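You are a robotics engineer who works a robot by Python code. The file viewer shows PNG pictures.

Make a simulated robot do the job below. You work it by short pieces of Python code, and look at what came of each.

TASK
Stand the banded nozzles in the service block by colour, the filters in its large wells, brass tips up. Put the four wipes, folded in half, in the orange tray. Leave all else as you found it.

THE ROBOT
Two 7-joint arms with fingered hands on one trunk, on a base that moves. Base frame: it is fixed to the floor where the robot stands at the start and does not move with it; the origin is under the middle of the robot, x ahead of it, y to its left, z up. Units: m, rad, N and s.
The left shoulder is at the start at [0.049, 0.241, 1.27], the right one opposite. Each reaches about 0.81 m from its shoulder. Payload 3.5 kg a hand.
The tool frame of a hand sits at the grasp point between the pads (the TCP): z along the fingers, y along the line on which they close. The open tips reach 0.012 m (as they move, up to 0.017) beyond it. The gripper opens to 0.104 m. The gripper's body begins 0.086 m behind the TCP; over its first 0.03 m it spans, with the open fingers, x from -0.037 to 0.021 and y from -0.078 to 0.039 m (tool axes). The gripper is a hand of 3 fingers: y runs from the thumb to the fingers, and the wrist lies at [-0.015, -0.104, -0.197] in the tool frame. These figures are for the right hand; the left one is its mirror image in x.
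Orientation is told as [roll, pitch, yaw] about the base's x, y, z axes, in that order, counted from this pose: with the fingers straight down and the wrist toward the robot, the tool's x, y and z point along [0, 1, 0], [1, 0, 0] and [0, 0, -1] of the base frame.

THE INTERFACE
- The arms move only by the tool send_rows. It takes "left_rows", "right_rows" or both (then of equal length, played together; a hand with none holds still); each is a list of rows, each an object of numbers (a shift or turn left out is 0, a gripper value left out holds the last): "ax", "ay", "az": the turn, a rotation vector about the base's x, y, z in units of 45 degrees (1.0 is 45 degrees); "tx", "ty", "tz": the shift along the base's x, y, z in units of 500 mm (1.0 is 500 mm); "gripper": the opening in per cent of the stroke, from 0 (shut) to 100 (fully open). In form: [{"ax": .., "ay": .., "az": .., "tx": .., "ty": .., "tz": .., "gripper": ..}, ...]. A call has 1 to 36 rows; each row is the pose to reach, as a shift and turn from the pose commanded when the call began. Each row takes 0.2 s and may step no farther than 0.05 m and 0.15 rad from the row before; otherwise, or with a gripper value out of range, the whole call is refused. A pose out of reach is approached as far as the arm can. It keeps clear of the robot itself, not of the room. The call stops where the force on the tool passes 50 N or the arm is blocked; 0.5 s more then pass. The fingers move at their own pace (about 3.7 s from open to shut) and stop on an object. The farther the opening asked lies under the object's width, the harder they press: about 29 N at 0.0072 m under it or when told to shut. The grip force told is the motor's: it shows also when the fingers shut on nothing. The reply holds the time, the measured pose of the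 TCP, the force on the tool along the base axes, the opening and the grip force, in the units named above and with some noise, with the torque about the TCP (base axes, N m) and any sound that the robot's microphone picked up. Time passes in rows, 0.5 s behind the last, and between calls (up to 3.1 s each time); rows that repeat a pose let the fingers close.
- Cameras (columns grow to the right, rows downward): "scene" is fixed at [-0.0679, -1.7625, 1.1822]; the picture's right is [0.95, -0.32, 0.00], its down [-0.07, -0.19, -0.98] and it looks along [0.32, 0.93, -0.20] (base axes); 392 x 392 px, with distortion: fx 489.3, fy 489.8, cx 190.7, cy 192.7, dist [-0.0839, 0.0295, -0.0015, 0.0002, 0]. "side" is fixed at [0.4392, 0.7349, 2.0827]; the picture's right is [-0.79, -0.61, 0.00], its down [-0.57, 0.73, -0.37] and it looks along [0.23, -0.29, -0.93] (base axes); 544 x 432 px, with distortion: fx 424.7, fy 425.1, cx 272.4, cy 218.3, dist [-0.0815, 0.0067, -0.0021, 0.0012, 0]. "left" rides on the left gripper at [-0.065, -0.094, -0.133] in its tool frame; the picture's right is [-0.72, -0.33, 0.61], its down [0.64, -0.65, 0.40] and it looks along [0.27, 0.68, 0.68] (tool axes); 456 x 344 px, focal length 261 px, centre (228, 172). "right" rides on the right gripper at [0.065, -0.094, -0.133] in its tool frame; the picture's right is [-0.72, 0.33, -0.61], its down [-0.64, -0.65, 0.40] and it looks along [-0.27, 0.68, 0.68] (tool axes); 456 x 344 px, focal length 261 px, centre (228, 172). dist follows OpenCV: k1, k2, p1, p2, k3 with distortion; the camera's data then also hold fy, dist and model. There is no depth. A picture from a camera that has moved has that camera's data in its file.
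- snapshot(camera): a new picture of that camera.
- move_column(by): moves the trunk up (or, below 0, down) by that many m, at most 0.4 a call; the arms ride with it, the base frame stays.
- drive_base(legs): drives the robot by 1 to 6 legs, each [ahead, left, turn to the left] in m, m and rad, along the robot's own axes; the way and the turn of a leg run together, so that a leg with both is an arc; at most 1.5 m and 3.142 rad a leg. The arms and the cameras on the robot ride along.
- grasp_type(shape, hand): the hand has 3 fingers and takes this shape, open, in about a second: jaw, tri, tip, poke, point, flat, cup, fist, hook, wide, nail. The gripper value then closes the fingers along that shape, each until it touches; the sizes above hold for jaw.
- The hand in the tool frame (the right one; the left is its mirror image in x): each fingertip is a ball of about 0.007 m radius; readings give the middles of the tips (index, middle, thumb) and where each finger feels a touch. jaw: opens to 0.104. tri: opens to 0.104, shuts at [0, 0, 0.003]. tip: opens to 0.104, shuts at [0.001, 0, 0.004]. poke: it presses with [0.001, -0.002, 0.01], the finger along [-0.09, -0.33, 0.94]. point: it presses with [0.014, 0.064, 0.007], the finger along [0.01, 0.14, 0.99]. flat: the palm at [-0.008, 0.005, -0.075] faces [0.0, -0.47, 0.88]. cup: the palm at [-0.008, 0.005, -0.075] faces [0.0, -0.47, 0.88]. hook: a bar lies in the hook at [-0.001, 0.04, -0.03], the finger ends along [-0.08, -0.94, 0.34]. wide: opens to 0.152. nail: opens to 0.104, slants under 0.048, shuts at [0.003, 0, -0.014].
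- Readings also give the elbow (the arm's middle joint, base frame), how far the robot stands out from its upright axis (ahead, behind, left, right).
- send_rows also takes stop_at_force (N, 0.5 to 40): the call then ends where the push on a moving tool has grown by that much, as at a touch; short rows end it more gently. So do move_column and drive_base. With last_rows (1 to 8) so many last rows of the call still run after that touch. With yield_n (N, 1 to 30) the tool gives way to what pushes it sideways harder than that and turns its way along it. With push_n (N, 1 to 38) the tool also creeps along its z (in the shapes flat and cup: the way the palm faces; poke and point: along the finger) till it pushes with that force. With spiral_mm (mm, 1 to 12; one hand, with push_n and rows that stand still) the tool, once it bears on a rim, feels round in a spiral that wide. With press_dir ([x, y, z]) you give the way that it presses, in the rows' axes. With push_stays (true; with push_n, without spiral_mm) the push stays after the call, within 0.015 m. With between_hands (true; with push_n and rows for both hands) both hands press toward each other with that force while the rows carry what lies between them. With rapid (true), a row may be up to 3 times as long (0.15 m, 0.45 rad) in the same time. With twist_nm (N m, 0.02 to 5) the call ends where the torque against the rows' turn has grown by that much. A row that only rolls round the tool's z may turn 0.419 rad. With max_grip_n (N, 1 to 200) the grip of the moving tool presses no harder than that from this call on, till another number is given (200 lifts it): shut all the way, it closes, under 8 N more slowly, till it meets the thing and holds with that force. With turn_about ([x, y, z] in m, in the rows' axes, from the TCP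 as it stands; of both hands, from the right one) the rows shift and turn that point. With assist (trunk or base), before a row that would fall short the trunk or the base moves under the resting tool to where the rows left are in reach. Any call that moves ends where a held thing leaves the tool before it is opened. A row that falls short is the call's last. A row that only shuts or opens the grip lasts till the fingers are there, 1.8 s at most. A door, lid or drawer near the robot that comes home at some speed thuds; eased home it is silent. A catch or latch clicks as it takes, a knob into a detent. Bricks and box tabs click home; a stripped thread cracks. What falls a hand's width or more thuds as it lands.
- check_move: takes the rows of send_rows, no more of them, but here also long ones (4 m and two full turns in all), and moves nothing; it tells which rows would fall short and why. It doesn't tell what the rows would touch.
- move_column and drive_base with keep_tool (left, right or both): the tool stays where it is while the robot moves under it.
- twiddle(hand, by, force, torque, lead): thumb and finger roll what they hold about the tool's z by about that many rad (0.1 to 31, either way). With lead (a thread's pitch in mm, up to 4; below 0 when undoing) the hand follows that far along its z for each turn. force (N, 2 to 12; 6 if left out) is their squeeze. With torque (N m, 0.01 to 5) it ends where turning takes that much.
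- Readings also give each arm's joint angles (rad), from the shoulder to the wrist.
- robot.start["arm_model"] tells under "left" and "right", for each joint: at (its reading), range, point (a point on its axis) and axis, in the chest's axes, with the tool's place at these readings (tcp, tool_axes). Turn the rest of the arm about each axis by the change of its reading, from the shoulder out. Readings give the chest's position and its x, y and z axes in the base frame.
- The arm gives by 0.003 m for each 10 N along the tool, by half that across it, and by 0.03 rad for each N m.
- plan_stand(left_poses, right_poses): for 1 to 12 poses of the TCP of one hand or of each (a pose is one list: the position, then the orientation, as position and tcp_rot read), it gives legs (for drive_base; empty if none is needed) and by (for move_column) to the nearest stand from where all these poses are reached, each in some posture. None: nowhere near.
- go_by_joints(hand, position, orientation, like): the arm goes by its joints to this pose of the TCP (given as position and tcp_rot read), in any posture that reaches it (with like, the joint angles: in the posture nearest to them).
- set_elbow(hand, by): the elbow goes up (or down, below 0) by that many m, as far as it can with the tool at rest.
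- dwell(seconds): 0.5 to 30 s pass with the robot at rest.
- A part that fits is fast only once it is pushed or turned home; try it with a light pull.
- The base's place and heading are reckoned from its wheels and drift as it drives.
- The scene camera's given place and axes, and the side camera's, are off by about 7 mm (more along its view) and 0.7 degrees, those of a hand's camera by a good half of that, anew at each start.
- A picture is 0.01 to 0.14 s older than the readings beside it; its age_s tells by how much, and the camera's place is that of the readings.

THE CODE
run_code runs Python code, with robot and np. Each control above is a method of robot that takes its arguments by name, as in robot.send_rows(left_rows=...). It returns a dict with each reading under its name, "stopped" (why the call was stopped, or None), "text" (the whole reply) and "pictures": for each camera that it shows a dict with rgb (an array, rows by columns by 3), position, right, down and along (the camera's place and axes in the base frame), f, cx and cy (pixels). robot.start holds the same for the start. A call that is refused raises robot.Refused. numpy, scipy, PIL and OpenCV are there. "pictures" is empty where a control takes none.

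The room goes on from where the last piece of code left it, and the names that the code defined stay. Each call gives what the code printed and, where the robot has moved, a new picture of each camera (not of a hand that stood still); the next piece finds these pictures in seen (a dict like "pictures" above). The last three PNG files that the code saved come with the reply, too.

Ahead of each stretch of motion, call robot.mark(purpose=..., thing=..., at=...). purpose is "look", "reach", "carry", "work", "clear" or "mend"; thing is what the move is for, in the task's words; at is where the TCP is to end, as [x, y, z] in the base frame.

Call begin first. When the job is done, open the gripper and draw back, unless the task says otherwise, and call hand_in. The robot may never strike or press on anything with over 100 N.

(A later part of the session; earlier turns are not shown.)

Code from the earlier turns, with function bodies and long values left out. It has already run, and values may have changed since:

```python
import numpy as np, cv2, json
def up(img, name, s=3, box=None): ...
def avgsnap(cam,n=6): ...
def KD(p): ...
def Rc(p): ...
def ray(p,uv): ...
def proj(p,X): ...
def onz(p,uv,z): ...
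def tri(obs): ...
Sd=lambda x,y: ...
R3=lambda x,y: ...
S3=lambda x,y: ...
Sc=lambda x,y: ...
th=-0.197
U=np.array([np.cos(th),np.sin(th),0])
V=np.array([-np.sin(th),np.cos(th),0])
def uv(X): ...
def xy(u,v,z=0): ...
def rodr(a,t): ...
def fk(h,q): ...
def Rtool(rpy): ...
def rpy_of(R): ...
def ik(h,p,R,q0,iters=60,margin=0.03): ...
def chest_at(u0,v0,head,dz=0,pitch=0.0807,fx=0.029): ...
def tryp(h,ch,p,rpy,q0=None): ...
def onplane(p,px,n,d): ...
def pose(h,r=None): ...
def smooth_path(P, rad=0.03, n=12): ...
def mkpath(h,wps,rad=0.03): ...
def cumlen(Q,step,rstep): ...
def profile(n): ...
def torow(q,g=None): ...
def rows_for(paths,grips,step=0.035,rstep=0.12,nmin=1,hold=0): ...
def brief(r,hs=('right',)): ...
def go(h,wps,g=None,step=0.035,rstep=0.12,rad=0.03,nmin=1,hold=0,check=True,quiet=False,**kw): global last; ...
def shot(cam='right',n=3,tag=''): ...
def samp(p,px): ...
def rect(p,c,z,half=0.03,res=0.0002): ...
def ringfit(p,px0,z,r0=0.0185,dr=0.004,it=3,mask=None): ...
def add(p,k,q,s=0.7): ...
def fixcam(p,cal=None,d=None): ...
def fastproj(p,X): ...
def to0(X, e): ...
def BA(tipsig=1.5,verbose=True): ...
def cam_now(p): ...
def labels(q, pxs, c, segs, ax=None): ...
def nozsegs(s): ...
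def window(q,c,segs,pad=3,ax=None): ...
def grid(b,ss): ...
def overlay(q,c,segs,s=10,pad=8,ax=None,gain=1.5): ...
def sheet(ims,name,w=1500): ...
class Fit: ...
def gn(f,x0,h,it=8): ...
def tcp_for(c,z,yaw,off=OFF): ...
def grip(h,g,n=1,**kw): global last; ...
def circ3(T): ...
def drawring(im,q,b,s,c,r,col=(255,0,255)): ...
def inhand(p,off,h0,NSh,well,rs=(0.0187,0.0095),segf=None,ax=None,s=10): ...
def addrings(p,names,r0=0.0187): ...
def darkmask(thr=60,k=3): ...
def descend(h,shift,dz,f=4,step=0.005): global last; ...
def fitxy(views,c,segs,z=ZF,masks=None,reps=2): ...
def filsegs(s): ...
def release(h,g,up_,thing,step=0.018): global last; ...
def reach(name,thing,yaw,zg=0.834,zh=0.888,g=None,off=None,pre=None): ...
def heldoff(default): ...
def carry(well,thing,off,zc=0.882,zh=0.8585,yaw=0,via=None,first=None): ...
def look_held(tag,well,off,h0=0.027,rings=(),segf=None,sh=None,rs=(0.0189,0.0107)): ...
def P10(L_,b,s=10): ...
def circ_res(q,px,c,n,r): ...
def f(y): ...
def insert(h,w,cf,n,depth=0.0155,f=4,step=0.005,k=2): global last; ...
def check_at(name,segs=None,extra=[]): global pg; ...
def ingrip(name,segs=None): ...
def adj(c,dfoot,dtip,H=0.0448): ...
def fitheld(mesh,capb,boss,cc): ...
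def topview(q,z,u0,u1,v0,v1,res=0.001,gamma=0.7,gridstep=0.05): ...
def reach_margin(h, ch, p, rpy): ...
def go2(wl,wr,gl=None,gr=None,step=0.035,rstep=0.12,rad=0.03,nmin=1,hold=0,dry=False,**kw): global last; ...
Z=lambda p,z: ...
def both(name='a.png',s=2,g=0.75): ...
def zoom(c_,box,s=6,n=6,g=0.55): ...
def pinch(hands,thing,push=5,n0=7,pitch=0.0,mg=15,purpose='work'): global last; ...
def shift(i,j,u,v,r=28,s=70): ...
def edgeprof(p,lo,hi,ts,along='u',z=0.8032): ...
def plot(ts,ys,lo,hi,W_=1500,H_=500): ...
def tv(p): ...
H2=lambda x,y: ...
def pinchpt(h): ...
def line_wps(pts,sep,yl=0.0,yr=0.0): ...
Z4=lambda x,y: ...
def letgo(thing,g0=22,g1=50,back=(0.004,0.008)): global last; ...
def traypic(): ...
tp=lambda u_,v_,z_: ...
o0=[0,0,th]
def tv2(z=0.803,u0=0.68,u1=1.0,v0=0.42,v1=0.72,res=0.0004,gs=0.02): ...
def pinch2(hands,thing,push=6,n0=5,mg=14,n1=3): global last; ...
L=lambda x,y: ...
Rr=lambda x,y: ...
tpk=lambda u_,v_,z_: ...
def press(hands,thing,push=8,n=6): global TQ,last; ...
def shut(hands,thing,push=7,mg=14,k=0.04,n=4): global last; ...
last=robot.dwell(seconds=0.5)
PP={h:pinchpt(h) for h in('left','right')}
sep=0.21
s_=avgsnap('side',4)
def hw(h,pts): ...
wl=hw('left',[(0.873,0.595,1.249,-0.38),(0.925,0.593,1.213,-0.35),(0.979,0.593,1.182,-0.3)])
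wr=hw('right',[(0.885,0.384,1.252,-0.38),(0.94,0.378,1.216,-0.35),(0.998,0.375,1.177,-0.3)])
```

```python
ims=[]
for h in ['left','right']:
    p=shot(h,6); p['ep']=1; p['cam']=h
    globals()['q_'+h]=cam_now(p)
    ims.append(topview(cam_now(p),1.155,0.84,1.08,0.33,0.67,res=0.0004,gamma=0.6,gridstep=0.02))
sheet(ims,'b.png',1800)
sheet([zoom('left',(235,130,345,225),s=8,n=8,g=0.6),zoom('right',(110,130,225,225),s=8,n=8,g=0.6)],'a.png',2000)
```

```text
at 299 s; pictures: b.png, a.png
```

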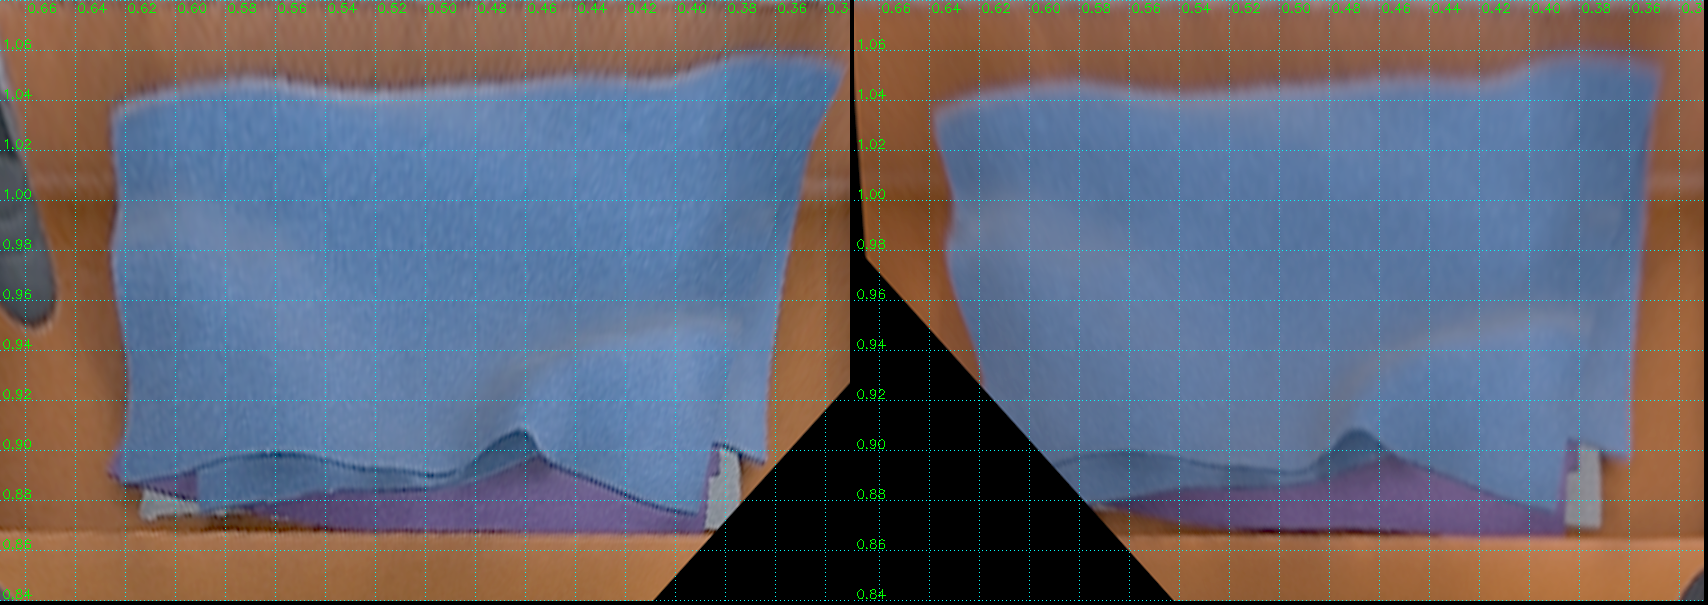

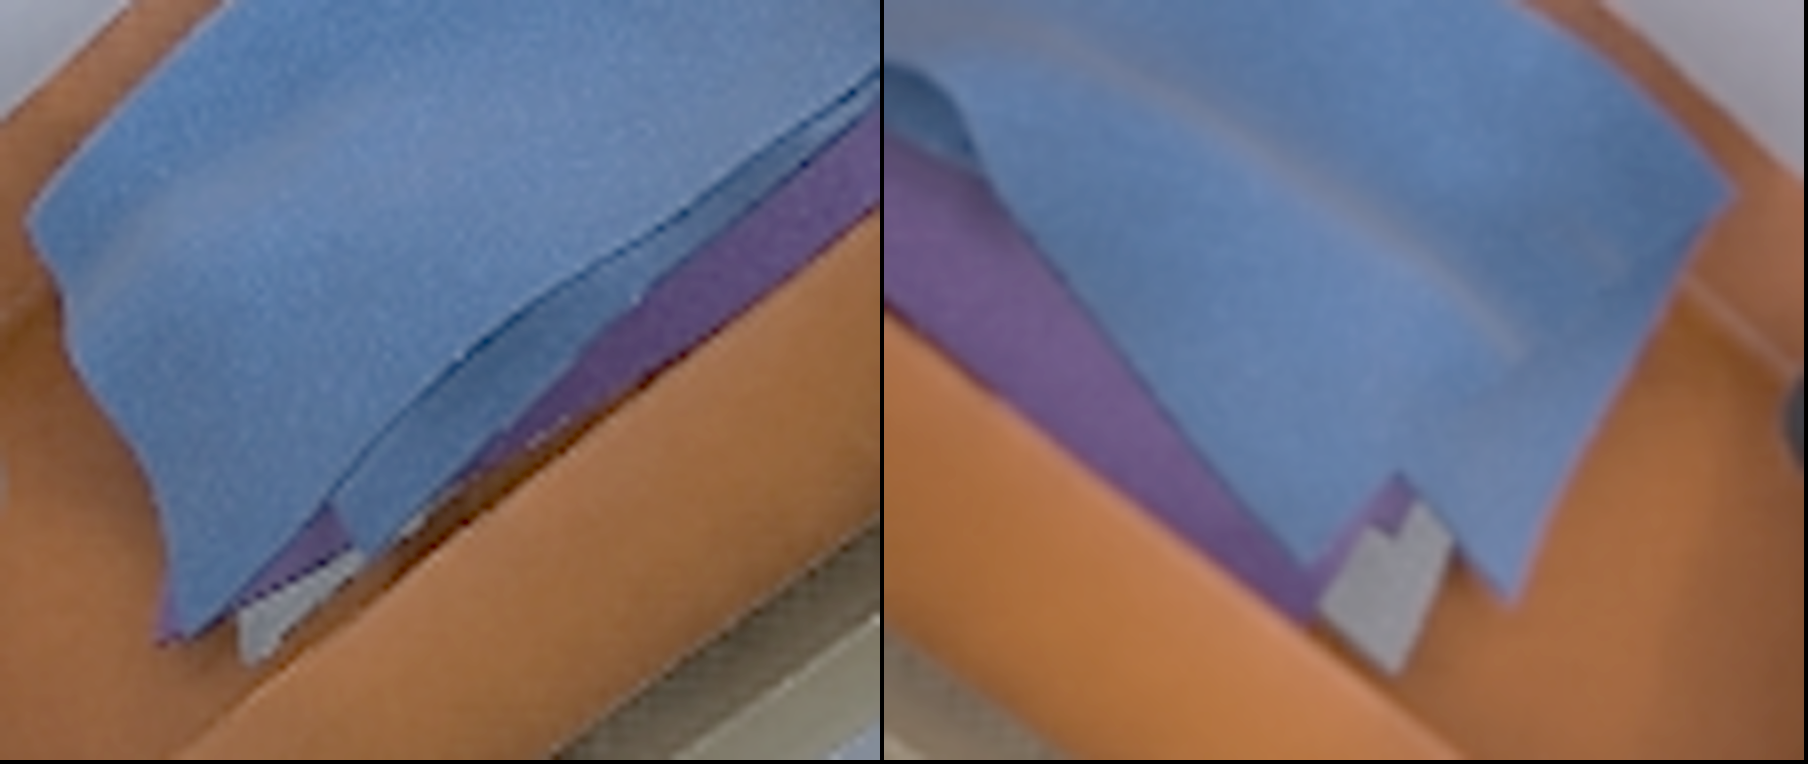

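```python
robot.mark(purpose='mend',thing='blue wipe',at=[float(x) for x in xy(0.836,0.402,1.169)])
go2(None,[(xy(0.832,0.40,1.225),[0,-0.03,th]),(xy(0.836,0.402,1.20),o0),(xy(0.836,0.402,1.169),o0)],gr=100,step=0.012,rad=0.015,nmin=9)
p,R_=pose('right')
for nm,T in zip(('index','middle','thumb'),last['right_fingertips']): print(nm,T,uv(p+R_@np.array(T)))
sheet([zoom('left',(380,20,456,140),s=8,n=6,g=0.6),zoom('right',(130,100,290,260),s=6,n=6,g=0.6)],'a.png',2000)
```

```text
t 301.4 stopped: None
left uvz [0.7652 0.5929 1.2523] rot [0.0, -0.302, -0.197] F [1.4, 0.8, 0.5] open 0.0508 grip 0.0 elbow [0.5805 0.8674 1.309 ]
right uvz [0.8359 0.4024 1.1685] rot [0.005, 0.003, -0.197] F [-0.1, 0.3, 0.4] open 0.0977 grip 0.1 elbow [0.5955 0.1586 1.277 ]
  > right joints allow a turn about the tool's z of: [1.571, -1.92]
index [0.0003, 0.0584, 0.0018] [0.8943 0.4027 1.1665]
middle [-0.0087, -0.0029, -0.0474] [0.8332 0.3935 1.2159]
thumb [0.0003, -0.0596, 0.0013] [0.7763 0.4027 1.1674]
at 302 s; pictures: scene, right, side, a.png
```

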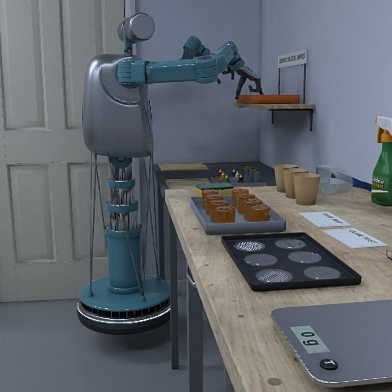

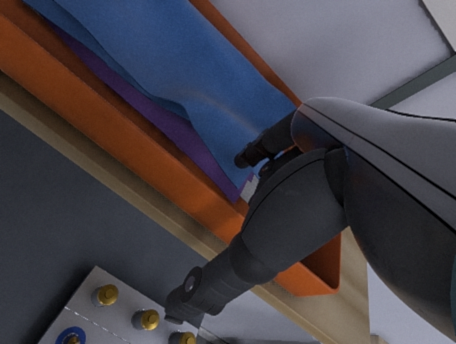

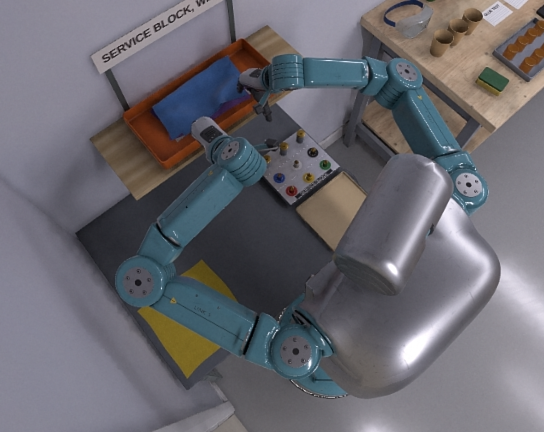

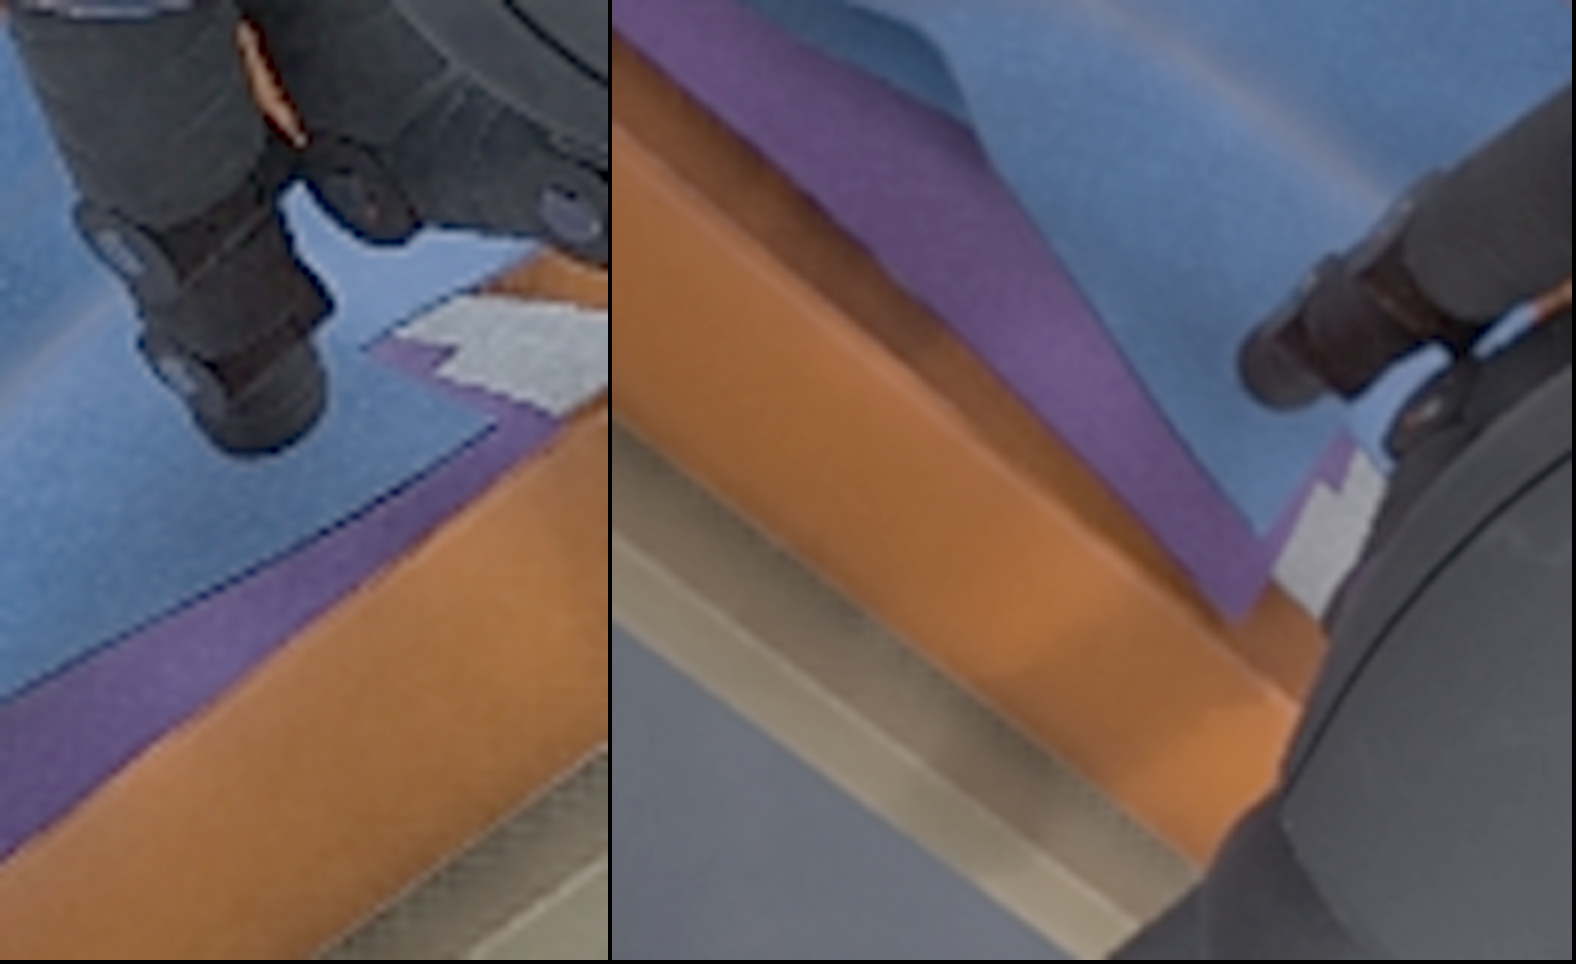

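```python
robot.mark(purpose='mend',thing='blue wipe',at=[float(x) for x in xy(0.837,0.367,1.157)])
rows=[torow(np.zeros(6))]*6+[torow(np.r_[xy(0.0002*i,-0.005*i,0),0,0,0]) for i in range(1,8)]
last=robot.send_rows(right_rows=rows,push_n=3.5); brief(last,('right',))
p,R_=pose('right'); print(uv(p+R_@np.array(last['right_fingertips'][0])))
p=shot('left',6); p['ep']=1; p['cam']='left'
sheet([topview(cam_now(p),1.155,0.84,1.08,0.33,0.67,res=0.0004,gamma=0.6,gridstep=0.02)],'b.png')
sheet([zoom('left',(380,20,456,140),s=8,n=6,g=0.6),zoom('right',(130,100,290,260),s=6,n=6,g=0.6)],'a.png',2000)
```

```text
t 305.0 stopped: None
right uvz [0.8377 0.3675 1.1567] rot [0.005, 0.002, -0.197] F [0.9, 1.7, 3.1] open 0.098 grip 0.1 elbow [0.5847 0.131  1.267 ]
  > right_touch: [-, [-0.0098, 0.0006, -0.0244], -]
  > right joints allow a turn about the tool's z of: [1.745, -1.92]
[0.8961 0.3678 1.1548]
at 306 s; pictures: scene, right, side, b.png, a.png
```

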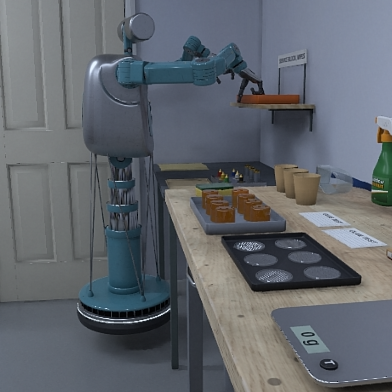

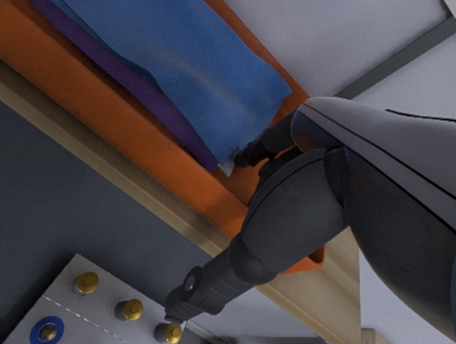

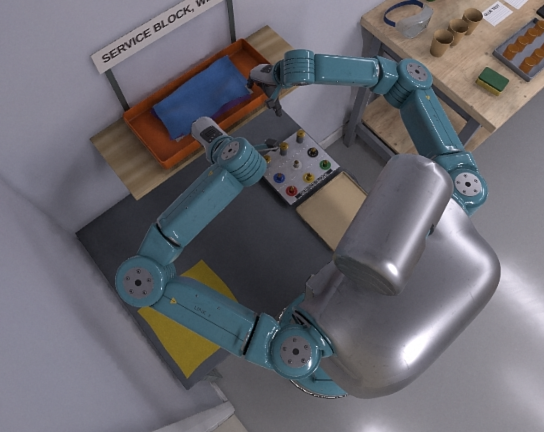

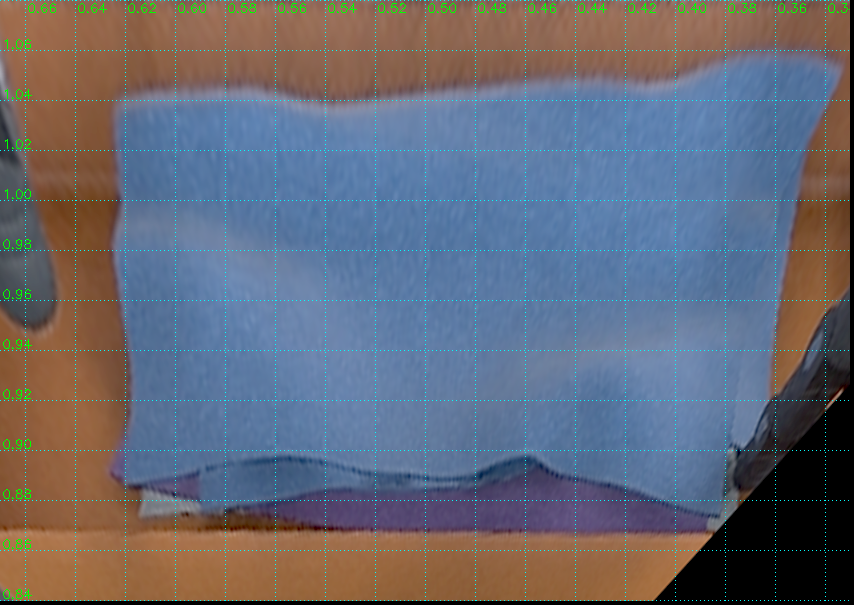

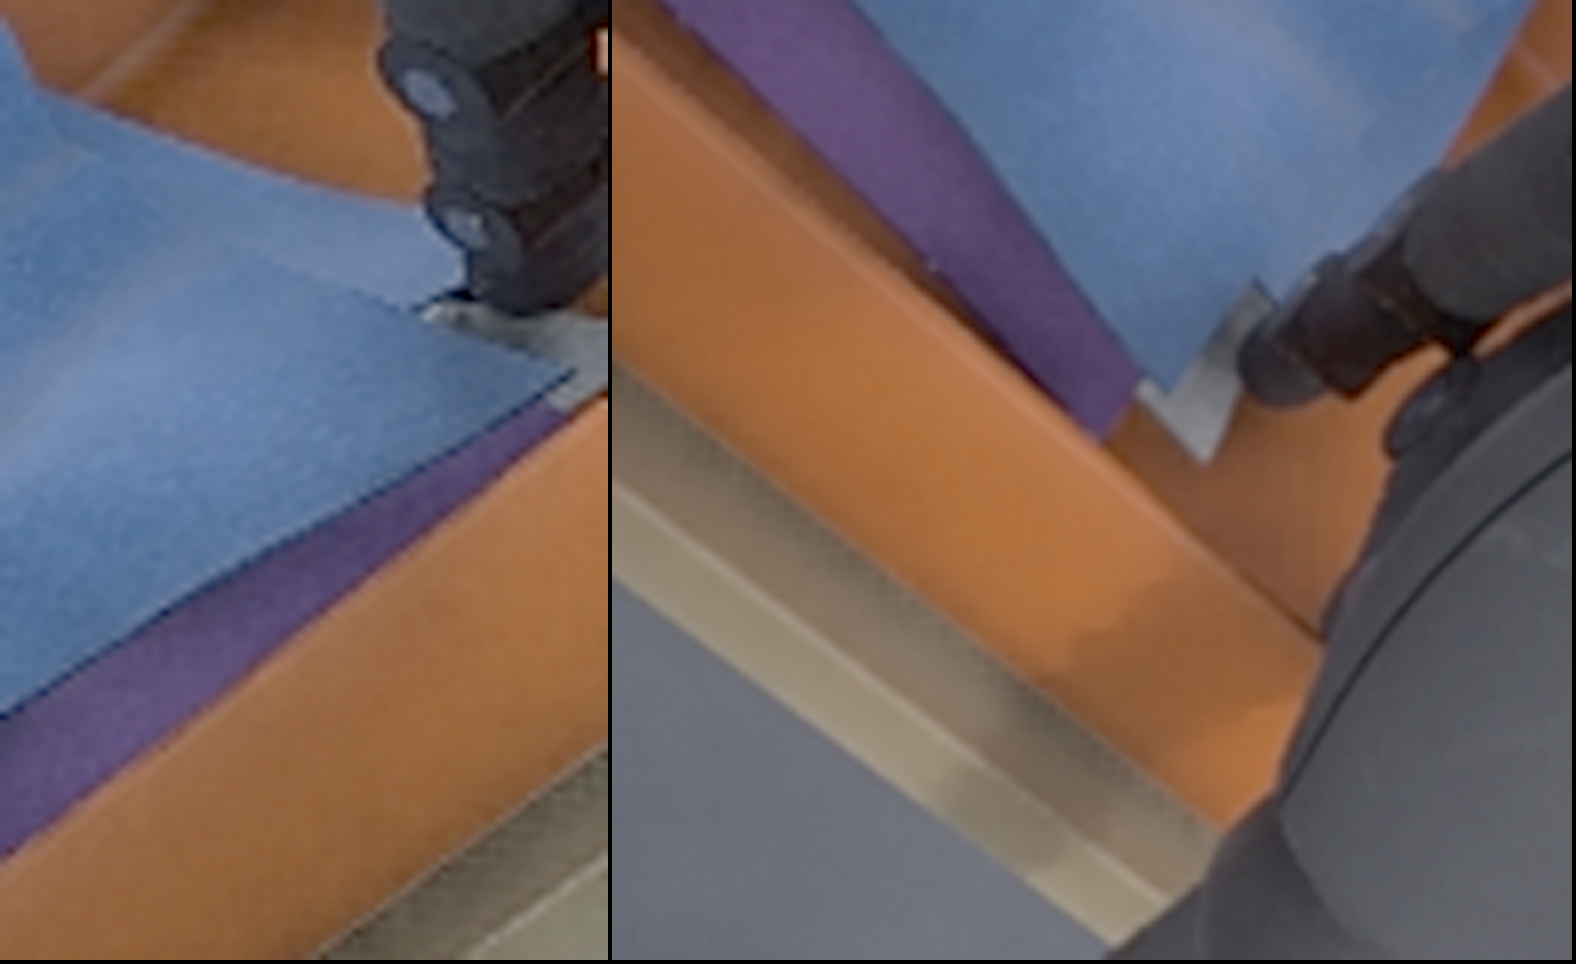

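```python
Rq=rodr(V,0.2)@Rtool([0,0,th]); ti=np.array([0.0,0.0584,0.0018])
tq=lambda u_,v_,z_: xy(u_,v_,z_)-Rq@ti
print(uv(tq(0.895,0.408,1.155)), uv(tq(0.895,0.408,1.155)+Rq@np.array([-0.0098,0.0006,-0.0244])), uv(tq(0.895,0.408,1.155)+Rq@np.array([0,-0.06,0.001])))
robot.mark(purpose='mend',thing='blue wipe',at=[float(x) for x in tq(0.905,0.378,1.155)])
pr=pose('right')[0]
go2(None,[(pr+[0,0,0.022],[0,0.08,th]),(tq(0.894,0.407,1.182),Rq),(tq(0.894,0.407,1.168),Rq)],step=0.012,rad=0.01)
rows=[torow(np.zeros(6))]*6+[torow(np.r_[xy(0.0016*i,-0.0048*i,0),0,0,0]) for i in range(1,7)]
last=robot.send_rows(right_rows=rows,push_n=4); brief(last,('right',))
p,R_=pose('right'); print(uv(p+R_@np.array(last['right_fingertips'][0])))
p=shot('left',6); p['ep']=1; p['cam']='left'
sheet([topview(cam_now(p),1.155,0.84,1.08,0.33,0.67,res=0.0004,gamma=0.6,gridstep=0.02)],'b.png')
sheet([zoom('left',(380,20,456,140),s=8,n=6,g=0.6),zoom('right',(130,80,290,240),s=6,n=6,g=0.6)],'a.png',2000)
```

```text
[0.8381 0.408  1.1684] [0.8436 0.3982 1.1922] [0.7791 0.408  1.1793]
t 308.1 stopped: None
left uvz [0.7653 0.5929 1.2524] rot [0.0, -0.302, -0.197] F [1.6, 0.9, 0.3] open 0.0508 grip 0.0 elbow [0.5805 0.8674 1.309 ]
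right uvz [0.8366 0.4065 1.1798] rot [0.0, 0.197, -0.199] F [-0.2, 0.2, 0.7] open 0.0977 grip 0.1 elbow [0.6053 0.1912 1.292 ]
  > right joints allow a turn about the tool's z of: [1.222, -1.396]
t 310.9 stopped: None
right uvz [0.8434 0.3788 1.1685] rot [-0.002, 0.194, -0.192] F [-0.3, 2.5, 4.0] open 0.098 grip 0.2 elbow [0.5998 0.1727 1.283 ]
  > right joints allow a turn about the tool's z of: [1.222, -1.396]
[0.8995 0.3799 1.1553]
at 312 s; pictures: scene, right, side, b.png, a.png
```

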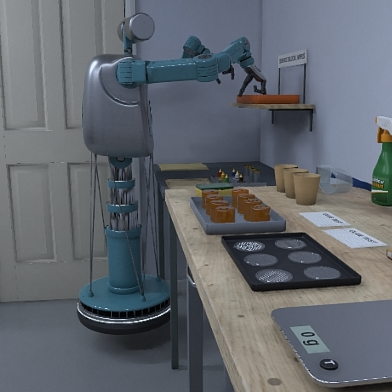

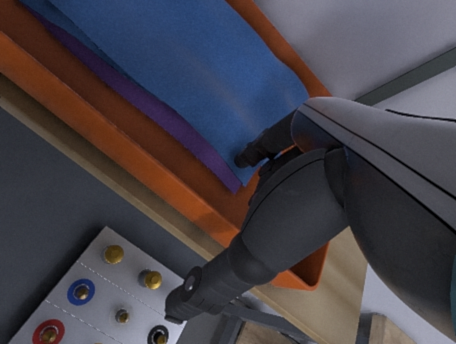

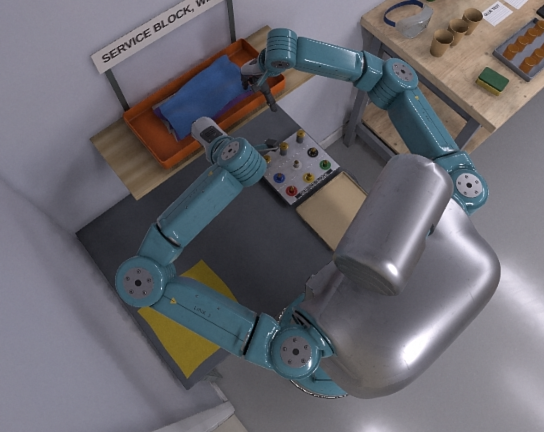

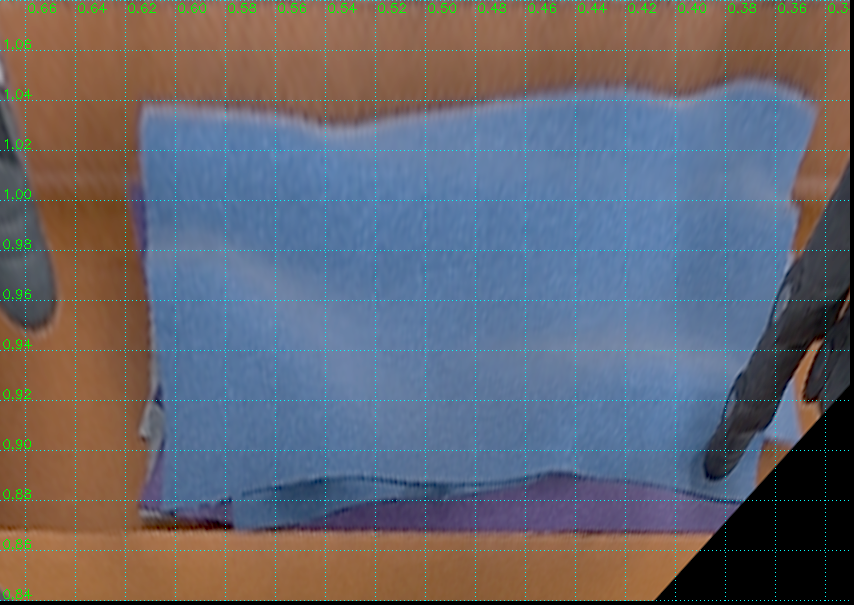

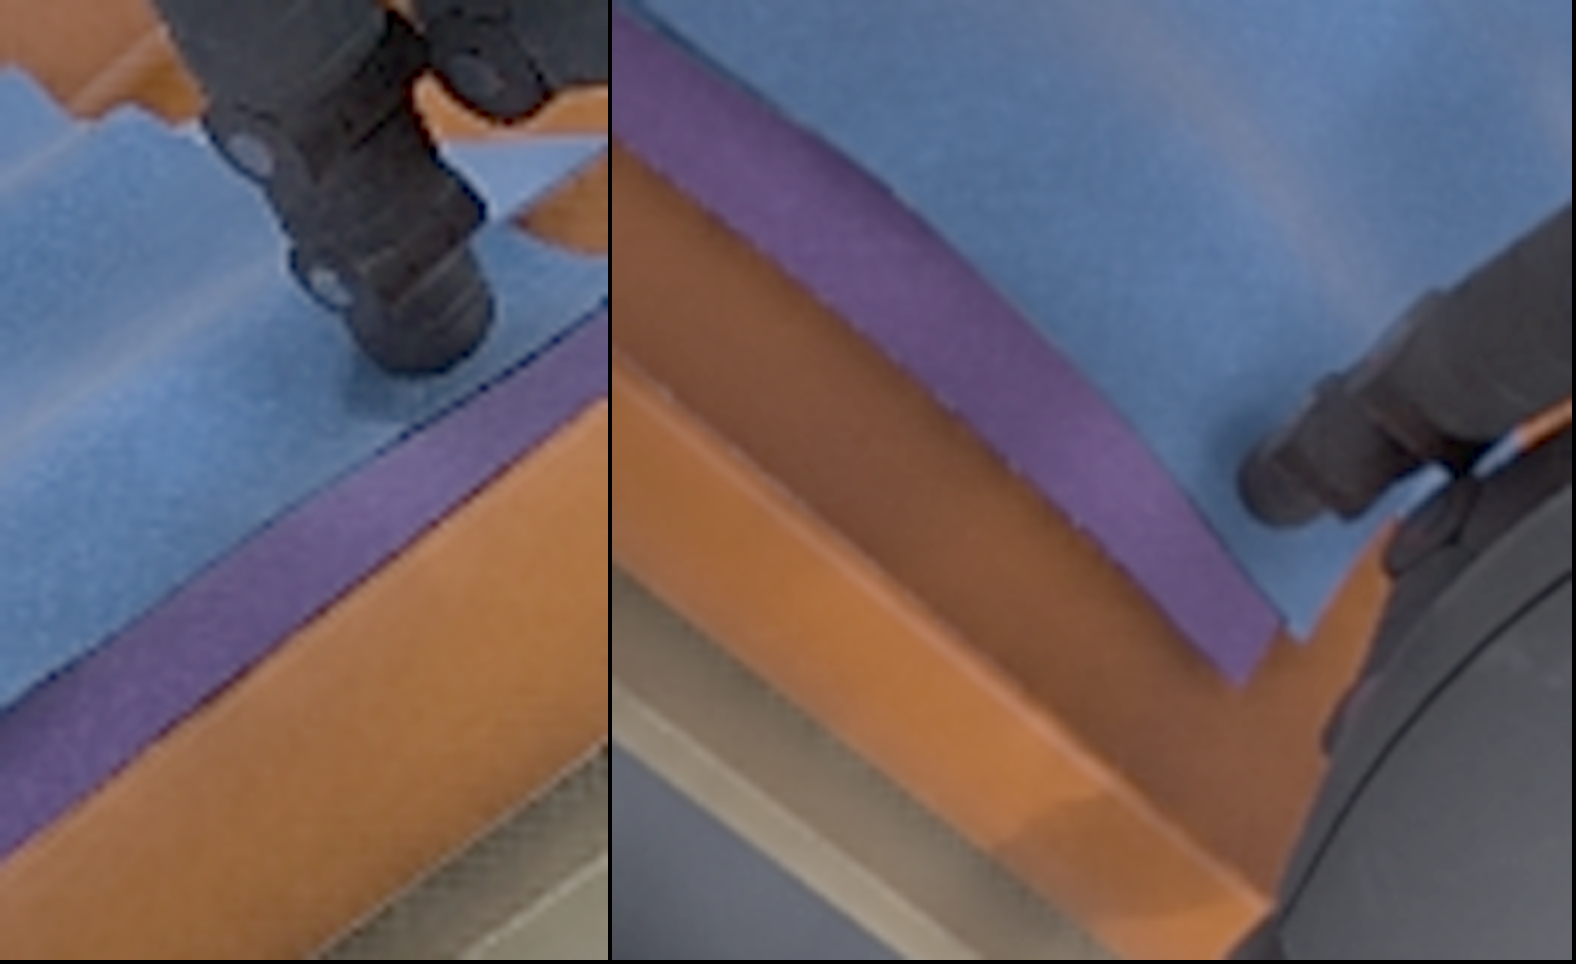

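```python
p=shot('left',10); p['ep']=1; p['cam']='left'; q_left=cam_now(p)
s_=avgsnap('side',12); s_['cam']='side'; s_['ep']=0
sheet([topview(q_left,1.15,0.85,1.03,0.54,0.66,res=0.0002,gamma=0.55,gridstep=0.02),topview(cam_now(s_),1.15,0.85,1.03,0.54,0.66,res=0.0002,gamma=0.7,gridstep=0.02)],'b.png',1600)
sheet([zoom('left',(235,150,305,225),s=13,n=12,g=0.55)],'a.png',2000)
```

```text
at 316 s; pictures: b.png, a.png
```

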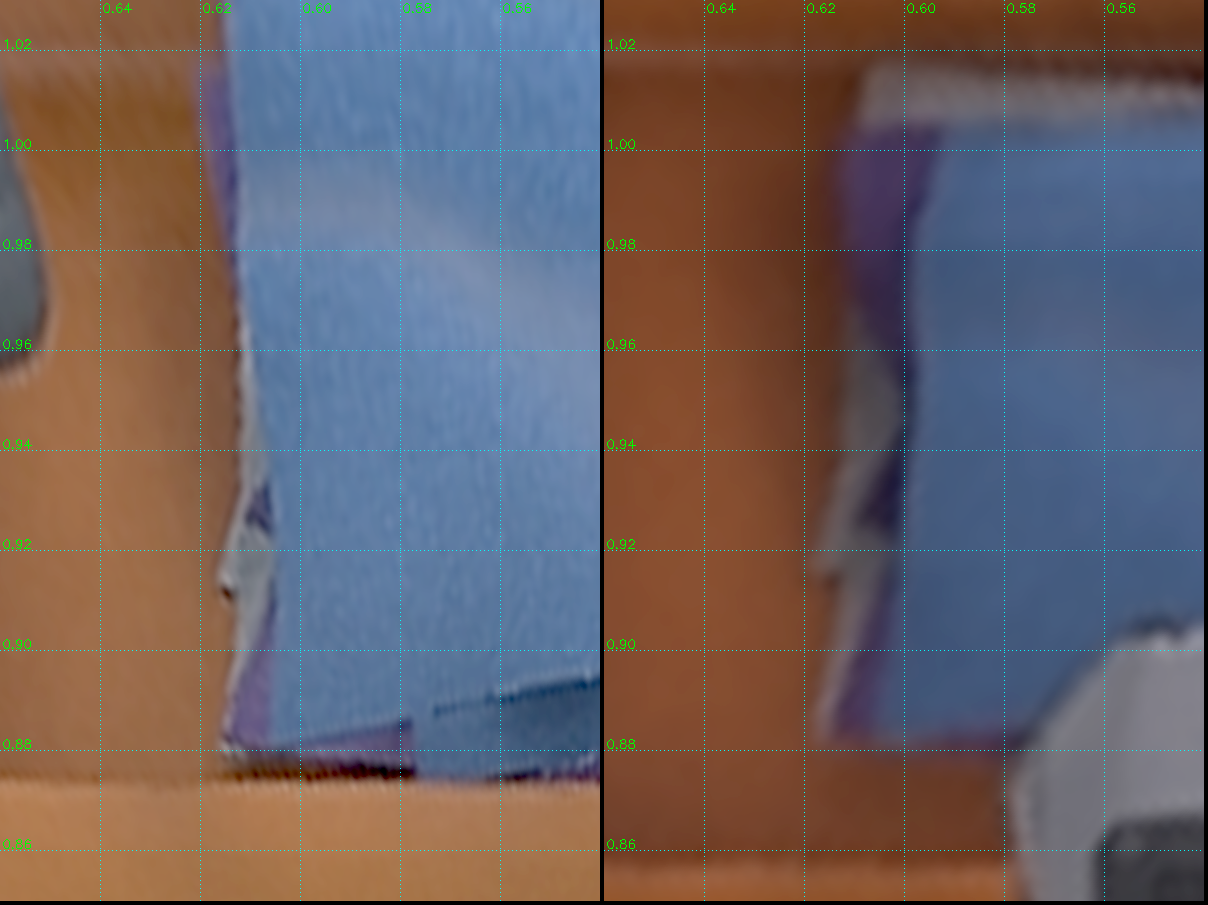

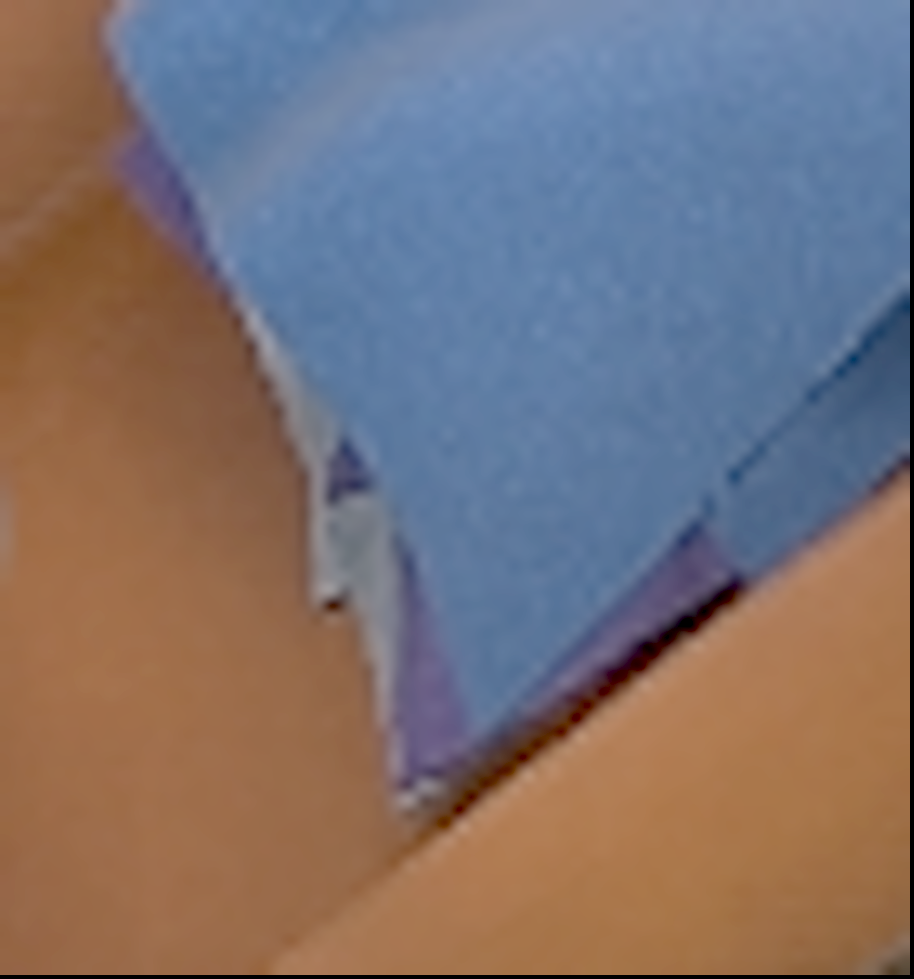

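```python
s_=avgsnap('side',12); s_['cam']='side'; s_['ep']=0
sheet([topview(cam_now(s_),0.803,0.42,0.76,0.68,1.02,res=0.0004,gamma=0.8,gridstep=0.02)],'b.png',1600)
for yaw in (0,0.15,0.3):
    oy=[0,0,th+yaw]
    wr=[(xy(0.84,0.38,1.215),[0,0.1,th]),(xy(0.745,0.40,1.215),o0),(xy(0.70,0.46,1.02),o0),(xy(0.60,0.70,0.89),oy),(xy(0.58,0.757,0.845),oy),(xy(0.58,0.757,0.812),oy)]
    print(yaw); go2(None,wr,gr=25,step=0.04,rad=0.03,dry=True)
print(last['right_joint angles'],last['left_joint angles'])
for j in robot.start['arm_model']['right'].get('joints',[]) if isinstance(robot.start['arm_model']['right'],dict) else []: print(j)
print(robot.start['arm_model']['right'])
```

```text
0
20 right hand would fall short: row 17, 18, 19, 20 (row 17: joint 2 at its end (1 is at the shoulder); short by 0.019 m and 0.0 rad; no clear posture reaches the last pose from here; it does with the base 0.0 m ahead and 0.1 to the left; it does with the tool turned by [0.436, 0.297, 0.0] rad about the base axes; with assist the robot looks for a place from which the rows are in reach)
right fingertips at the last pose, as now bent (base frame): [[0.771, 0.616, 0.807], [0.713, 0.619, 0.857], [0.659, 0.64, 0.81]]
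0.15
20 right hand would fall short: row 18, 19, 20 (row 18: joint 2 at its end (1 is at the shoulder); short by 0.04 m and 0.0 rad; no clear posture reaches the last pose from here; it does with the base 0.0 m ahead and 0.1 to the left; it does with the tool turned by [0.384, 0.349, 0.0] rad about the base axes; with assist the robot looks for a place from which the rows are in reach)
right fingertips at the last pose, as now bent (base frame): [[0.772, 0.624, 0.807], [0.714, 0.619, 0.857], [0.658, 0.631, 0.81]]
0.3
20 right hand would fall short: row 18, 19, 20 (row 18: the arm would meet the robot's body; short by 0.03 m and 0.0 rad; no clear posture reaches the last pose from here; it does with the base 0.071 m ahead and 0.071 to the left; it does with the tool turned by [0.524, 0.052, 0.0] rad about the base axes; with assist the robot looks for a place from which the rows are in reach)
right fingertips at the last pose, as now bent (base frame): [[0.771, 0.632, 0.807], [0.715, 0.619, 0.857], [0.658, 0.622, 0.81]]
[1.663, 0.407, -1.196, 1.337, 1.131, -1.653, 0.84] [1.756, 0.496, -1.19, 2.016, 0.876, -1.772, 1.293]
{'at': [1.31092, 0.503, -1.30254, 2.06211, 0.69883, -1.70396, 1.37445], 'range': [[-1.15192, 2.96706], [-0.40143, 2.56563], [-2.56563, 2.56563], [0.03491, 2.51327], [-2.86234, 2.86234], [-2.00713, 2.00713], [-3.00197, 3.00197]], 'point': [[0.02, -0.1735, 0.0], [0.02, -0.2405, 0.0], [0.0966, -0.2841, -0.0204], [0.2902, -0.3616, -0.064], [0.3238, -0.2758, -0.0476], [0.3345, -0.0917, -0.0047], [0.371, -0.0918, -0.0458]], 'axis': [[0.0, -1.0, 0.0], [-0.2569, 0.0, -0.9664], [0.8468, -0.482, -0.2251], [0.1243, -0.2322, 0.9647], [0.0566, 0.9723, 0.2267], [0.7325, -0.1948, 0.6523], [0.6649, -0.0011, -0.747]], 'slides': [False, False, False, False, False, False, False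], 'tcp': [0.4547, -0.0768, -0.1928], 'tool_axes': [[0.0006, 1.0, -0.001], [0.9967, -0.0005, 0.0815], [0.0815, -0.0011, -0.9967]]}
at 319 s; pictures: scene, right, side, b.png
```

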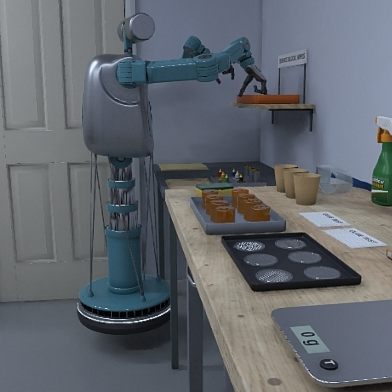

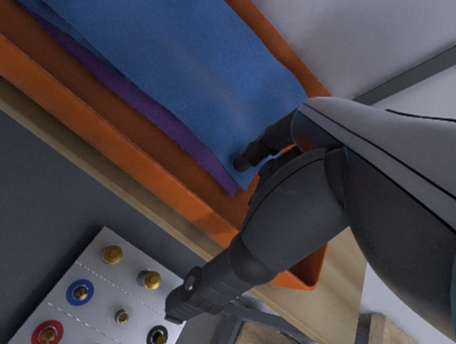

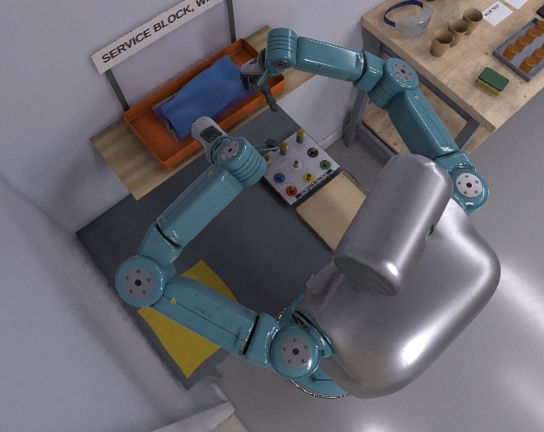

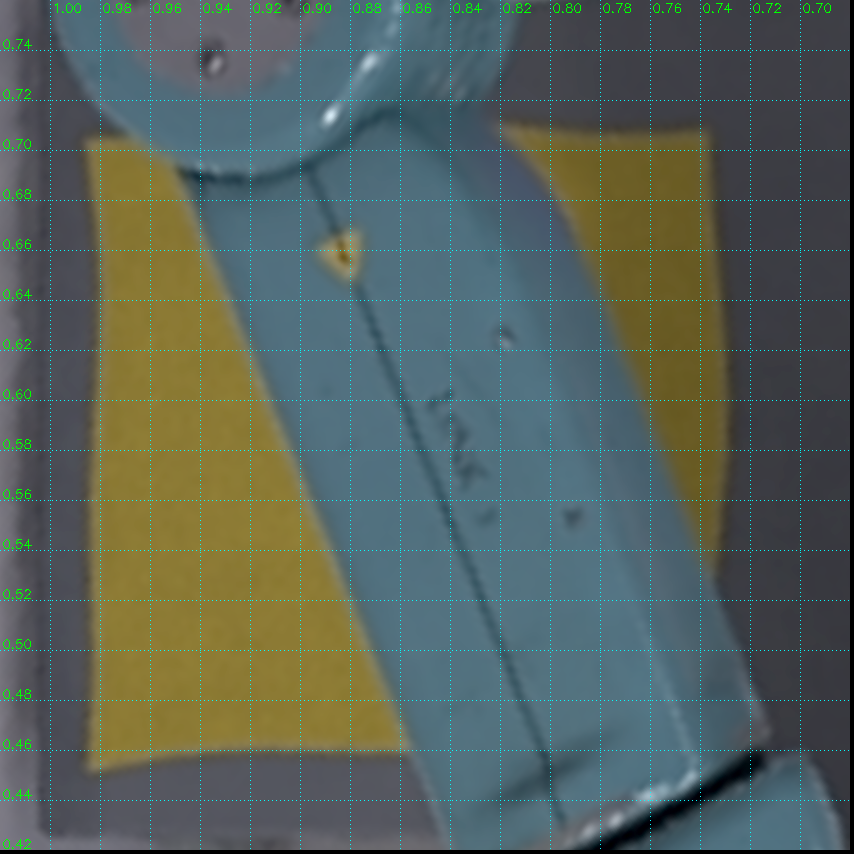

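```python
import re
def chk(h,wps,g=100):
    rows=rows_for({h:mkpath(h,wps,0.03)},{h:g},0.04,0.12,1,0)
    return robot.check_move(**rows)['text'].split('\n')[0][:230]
for roll in (0.3,0.45,0.6):
  for yaw in (0,0.15):
    Ry=rodr(U,roll)@Rtool([0,0,th+yaw])
    wr=[(xy(0.84,0.38,1.215),[0,0.1,th]),(xy(0.745,0.40,1.215),o0),(xy(0.70,0.46,1.02),o0),(xy(0.60,0.70,0.89),Ry),(xy(0.581,0.752,0.845),Ry),(xy(0.581,0.752,0.812),Ry)]
    print(roll,yaw,chk('right',wr))
P=list(map(float,xy(0.581,0.752,0.812)))+[0,0,th]
print(robot.plan_stand(right_poses=[P])['text'])
print(robot.plan_stand(left_poses=[P])['text'])
```

```text
0.3 0 right hand would fall short: row 19, 20 (row 19: the arm would meet the robot's body; short by 0.018 m and 0.0 rad; the last pose is in reach with the trunk moved by -0.05 m; with assist the robot looks for a place from which the 
0.3 0.15 right hand would fall short: row 20 (row 20: the arm would meet the robot's body; short by 0.014 m and 0.0 rad; the last pose is in reach with the trunk moved by -0.05 m; with assist the robot looks for a place from which the rows
0.45 0 every row is in reach
0.45 0.15 every row is in reach
0.6 0 every row is in reach
0.6 0.15 every row is in reach
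legs: [[0.0, 0.075, 0.0]]
by: -0.1
legs: []
by: 0.0
at 321 s; pictures: scene, side
```

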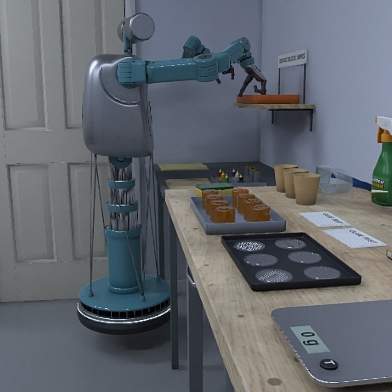

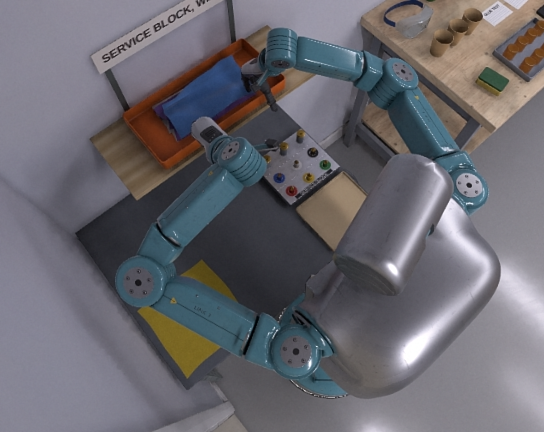

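```python
Ry=rodr(U,0.45)@Rtool([0,0,th])
robot.mark(purpose='reach',thing='yellow wipe',at=[float(x) for x in xy(0.582,0.752,0.828)])
wr=[(xy(0.84,0.38,1.215),[0,0.1,th]),(xy(0.745,0.385,1.218),o0),(xy(0.71,0.44,1.03),o0),(xy(0.60,0.70,0.885),Ry),(xy(0.582,0.752,0.85),Ry),(xy(0.582,0.752,0.828),Ry)]
go2(None,wr,gr=100,step=0.036,rad=0.03)
p,R_=pose('right')
for nm,T in zip(('index','middle','thumb'),last['right_fingertips']): print(nm,T,uv(p+R_@np.array(T)))
p=shot('right',5); p['ep']=1; p['cam']='right'
sheet([topview(cam_now(p),0.803,0.42,0.76,0.68,1.02,res=0.0004,gamma=0.8,gridstep=0.02)],'b.png',1600)
```

```text
t 325.5 stopped: None
left uvz [0.7655 0.593  1.2522] rot [0.0, -0.3, -0.197] F [1.6, 1.0, 0.2] open 0.0508 grip 0.0 elbow [0.5805 0.8674 1.309 ]
right uvz [0.5826 0.7508 0.8262] rot [0.454, 0.009, -0.199] F [-0.6, 1.3, -0.6] open 0.098 grip 0.1 elbow [0.4906 0.3773 1.053 ]
  > right joints allow a turn about the tool's z of: [0.0, -2.269]
index [0.0002, 0.0577, 0.0029] [0.6403 0.7521 0.8232]
middle [-0.0086, -0.0025, -0.0477] [0.5804 0.7221 0.8653]
thumb [0.0003, -0.0596, 0.0013] [0.523  0.7517 0.8257]
at 326 s; pictures: scene, right, side, b.png
```

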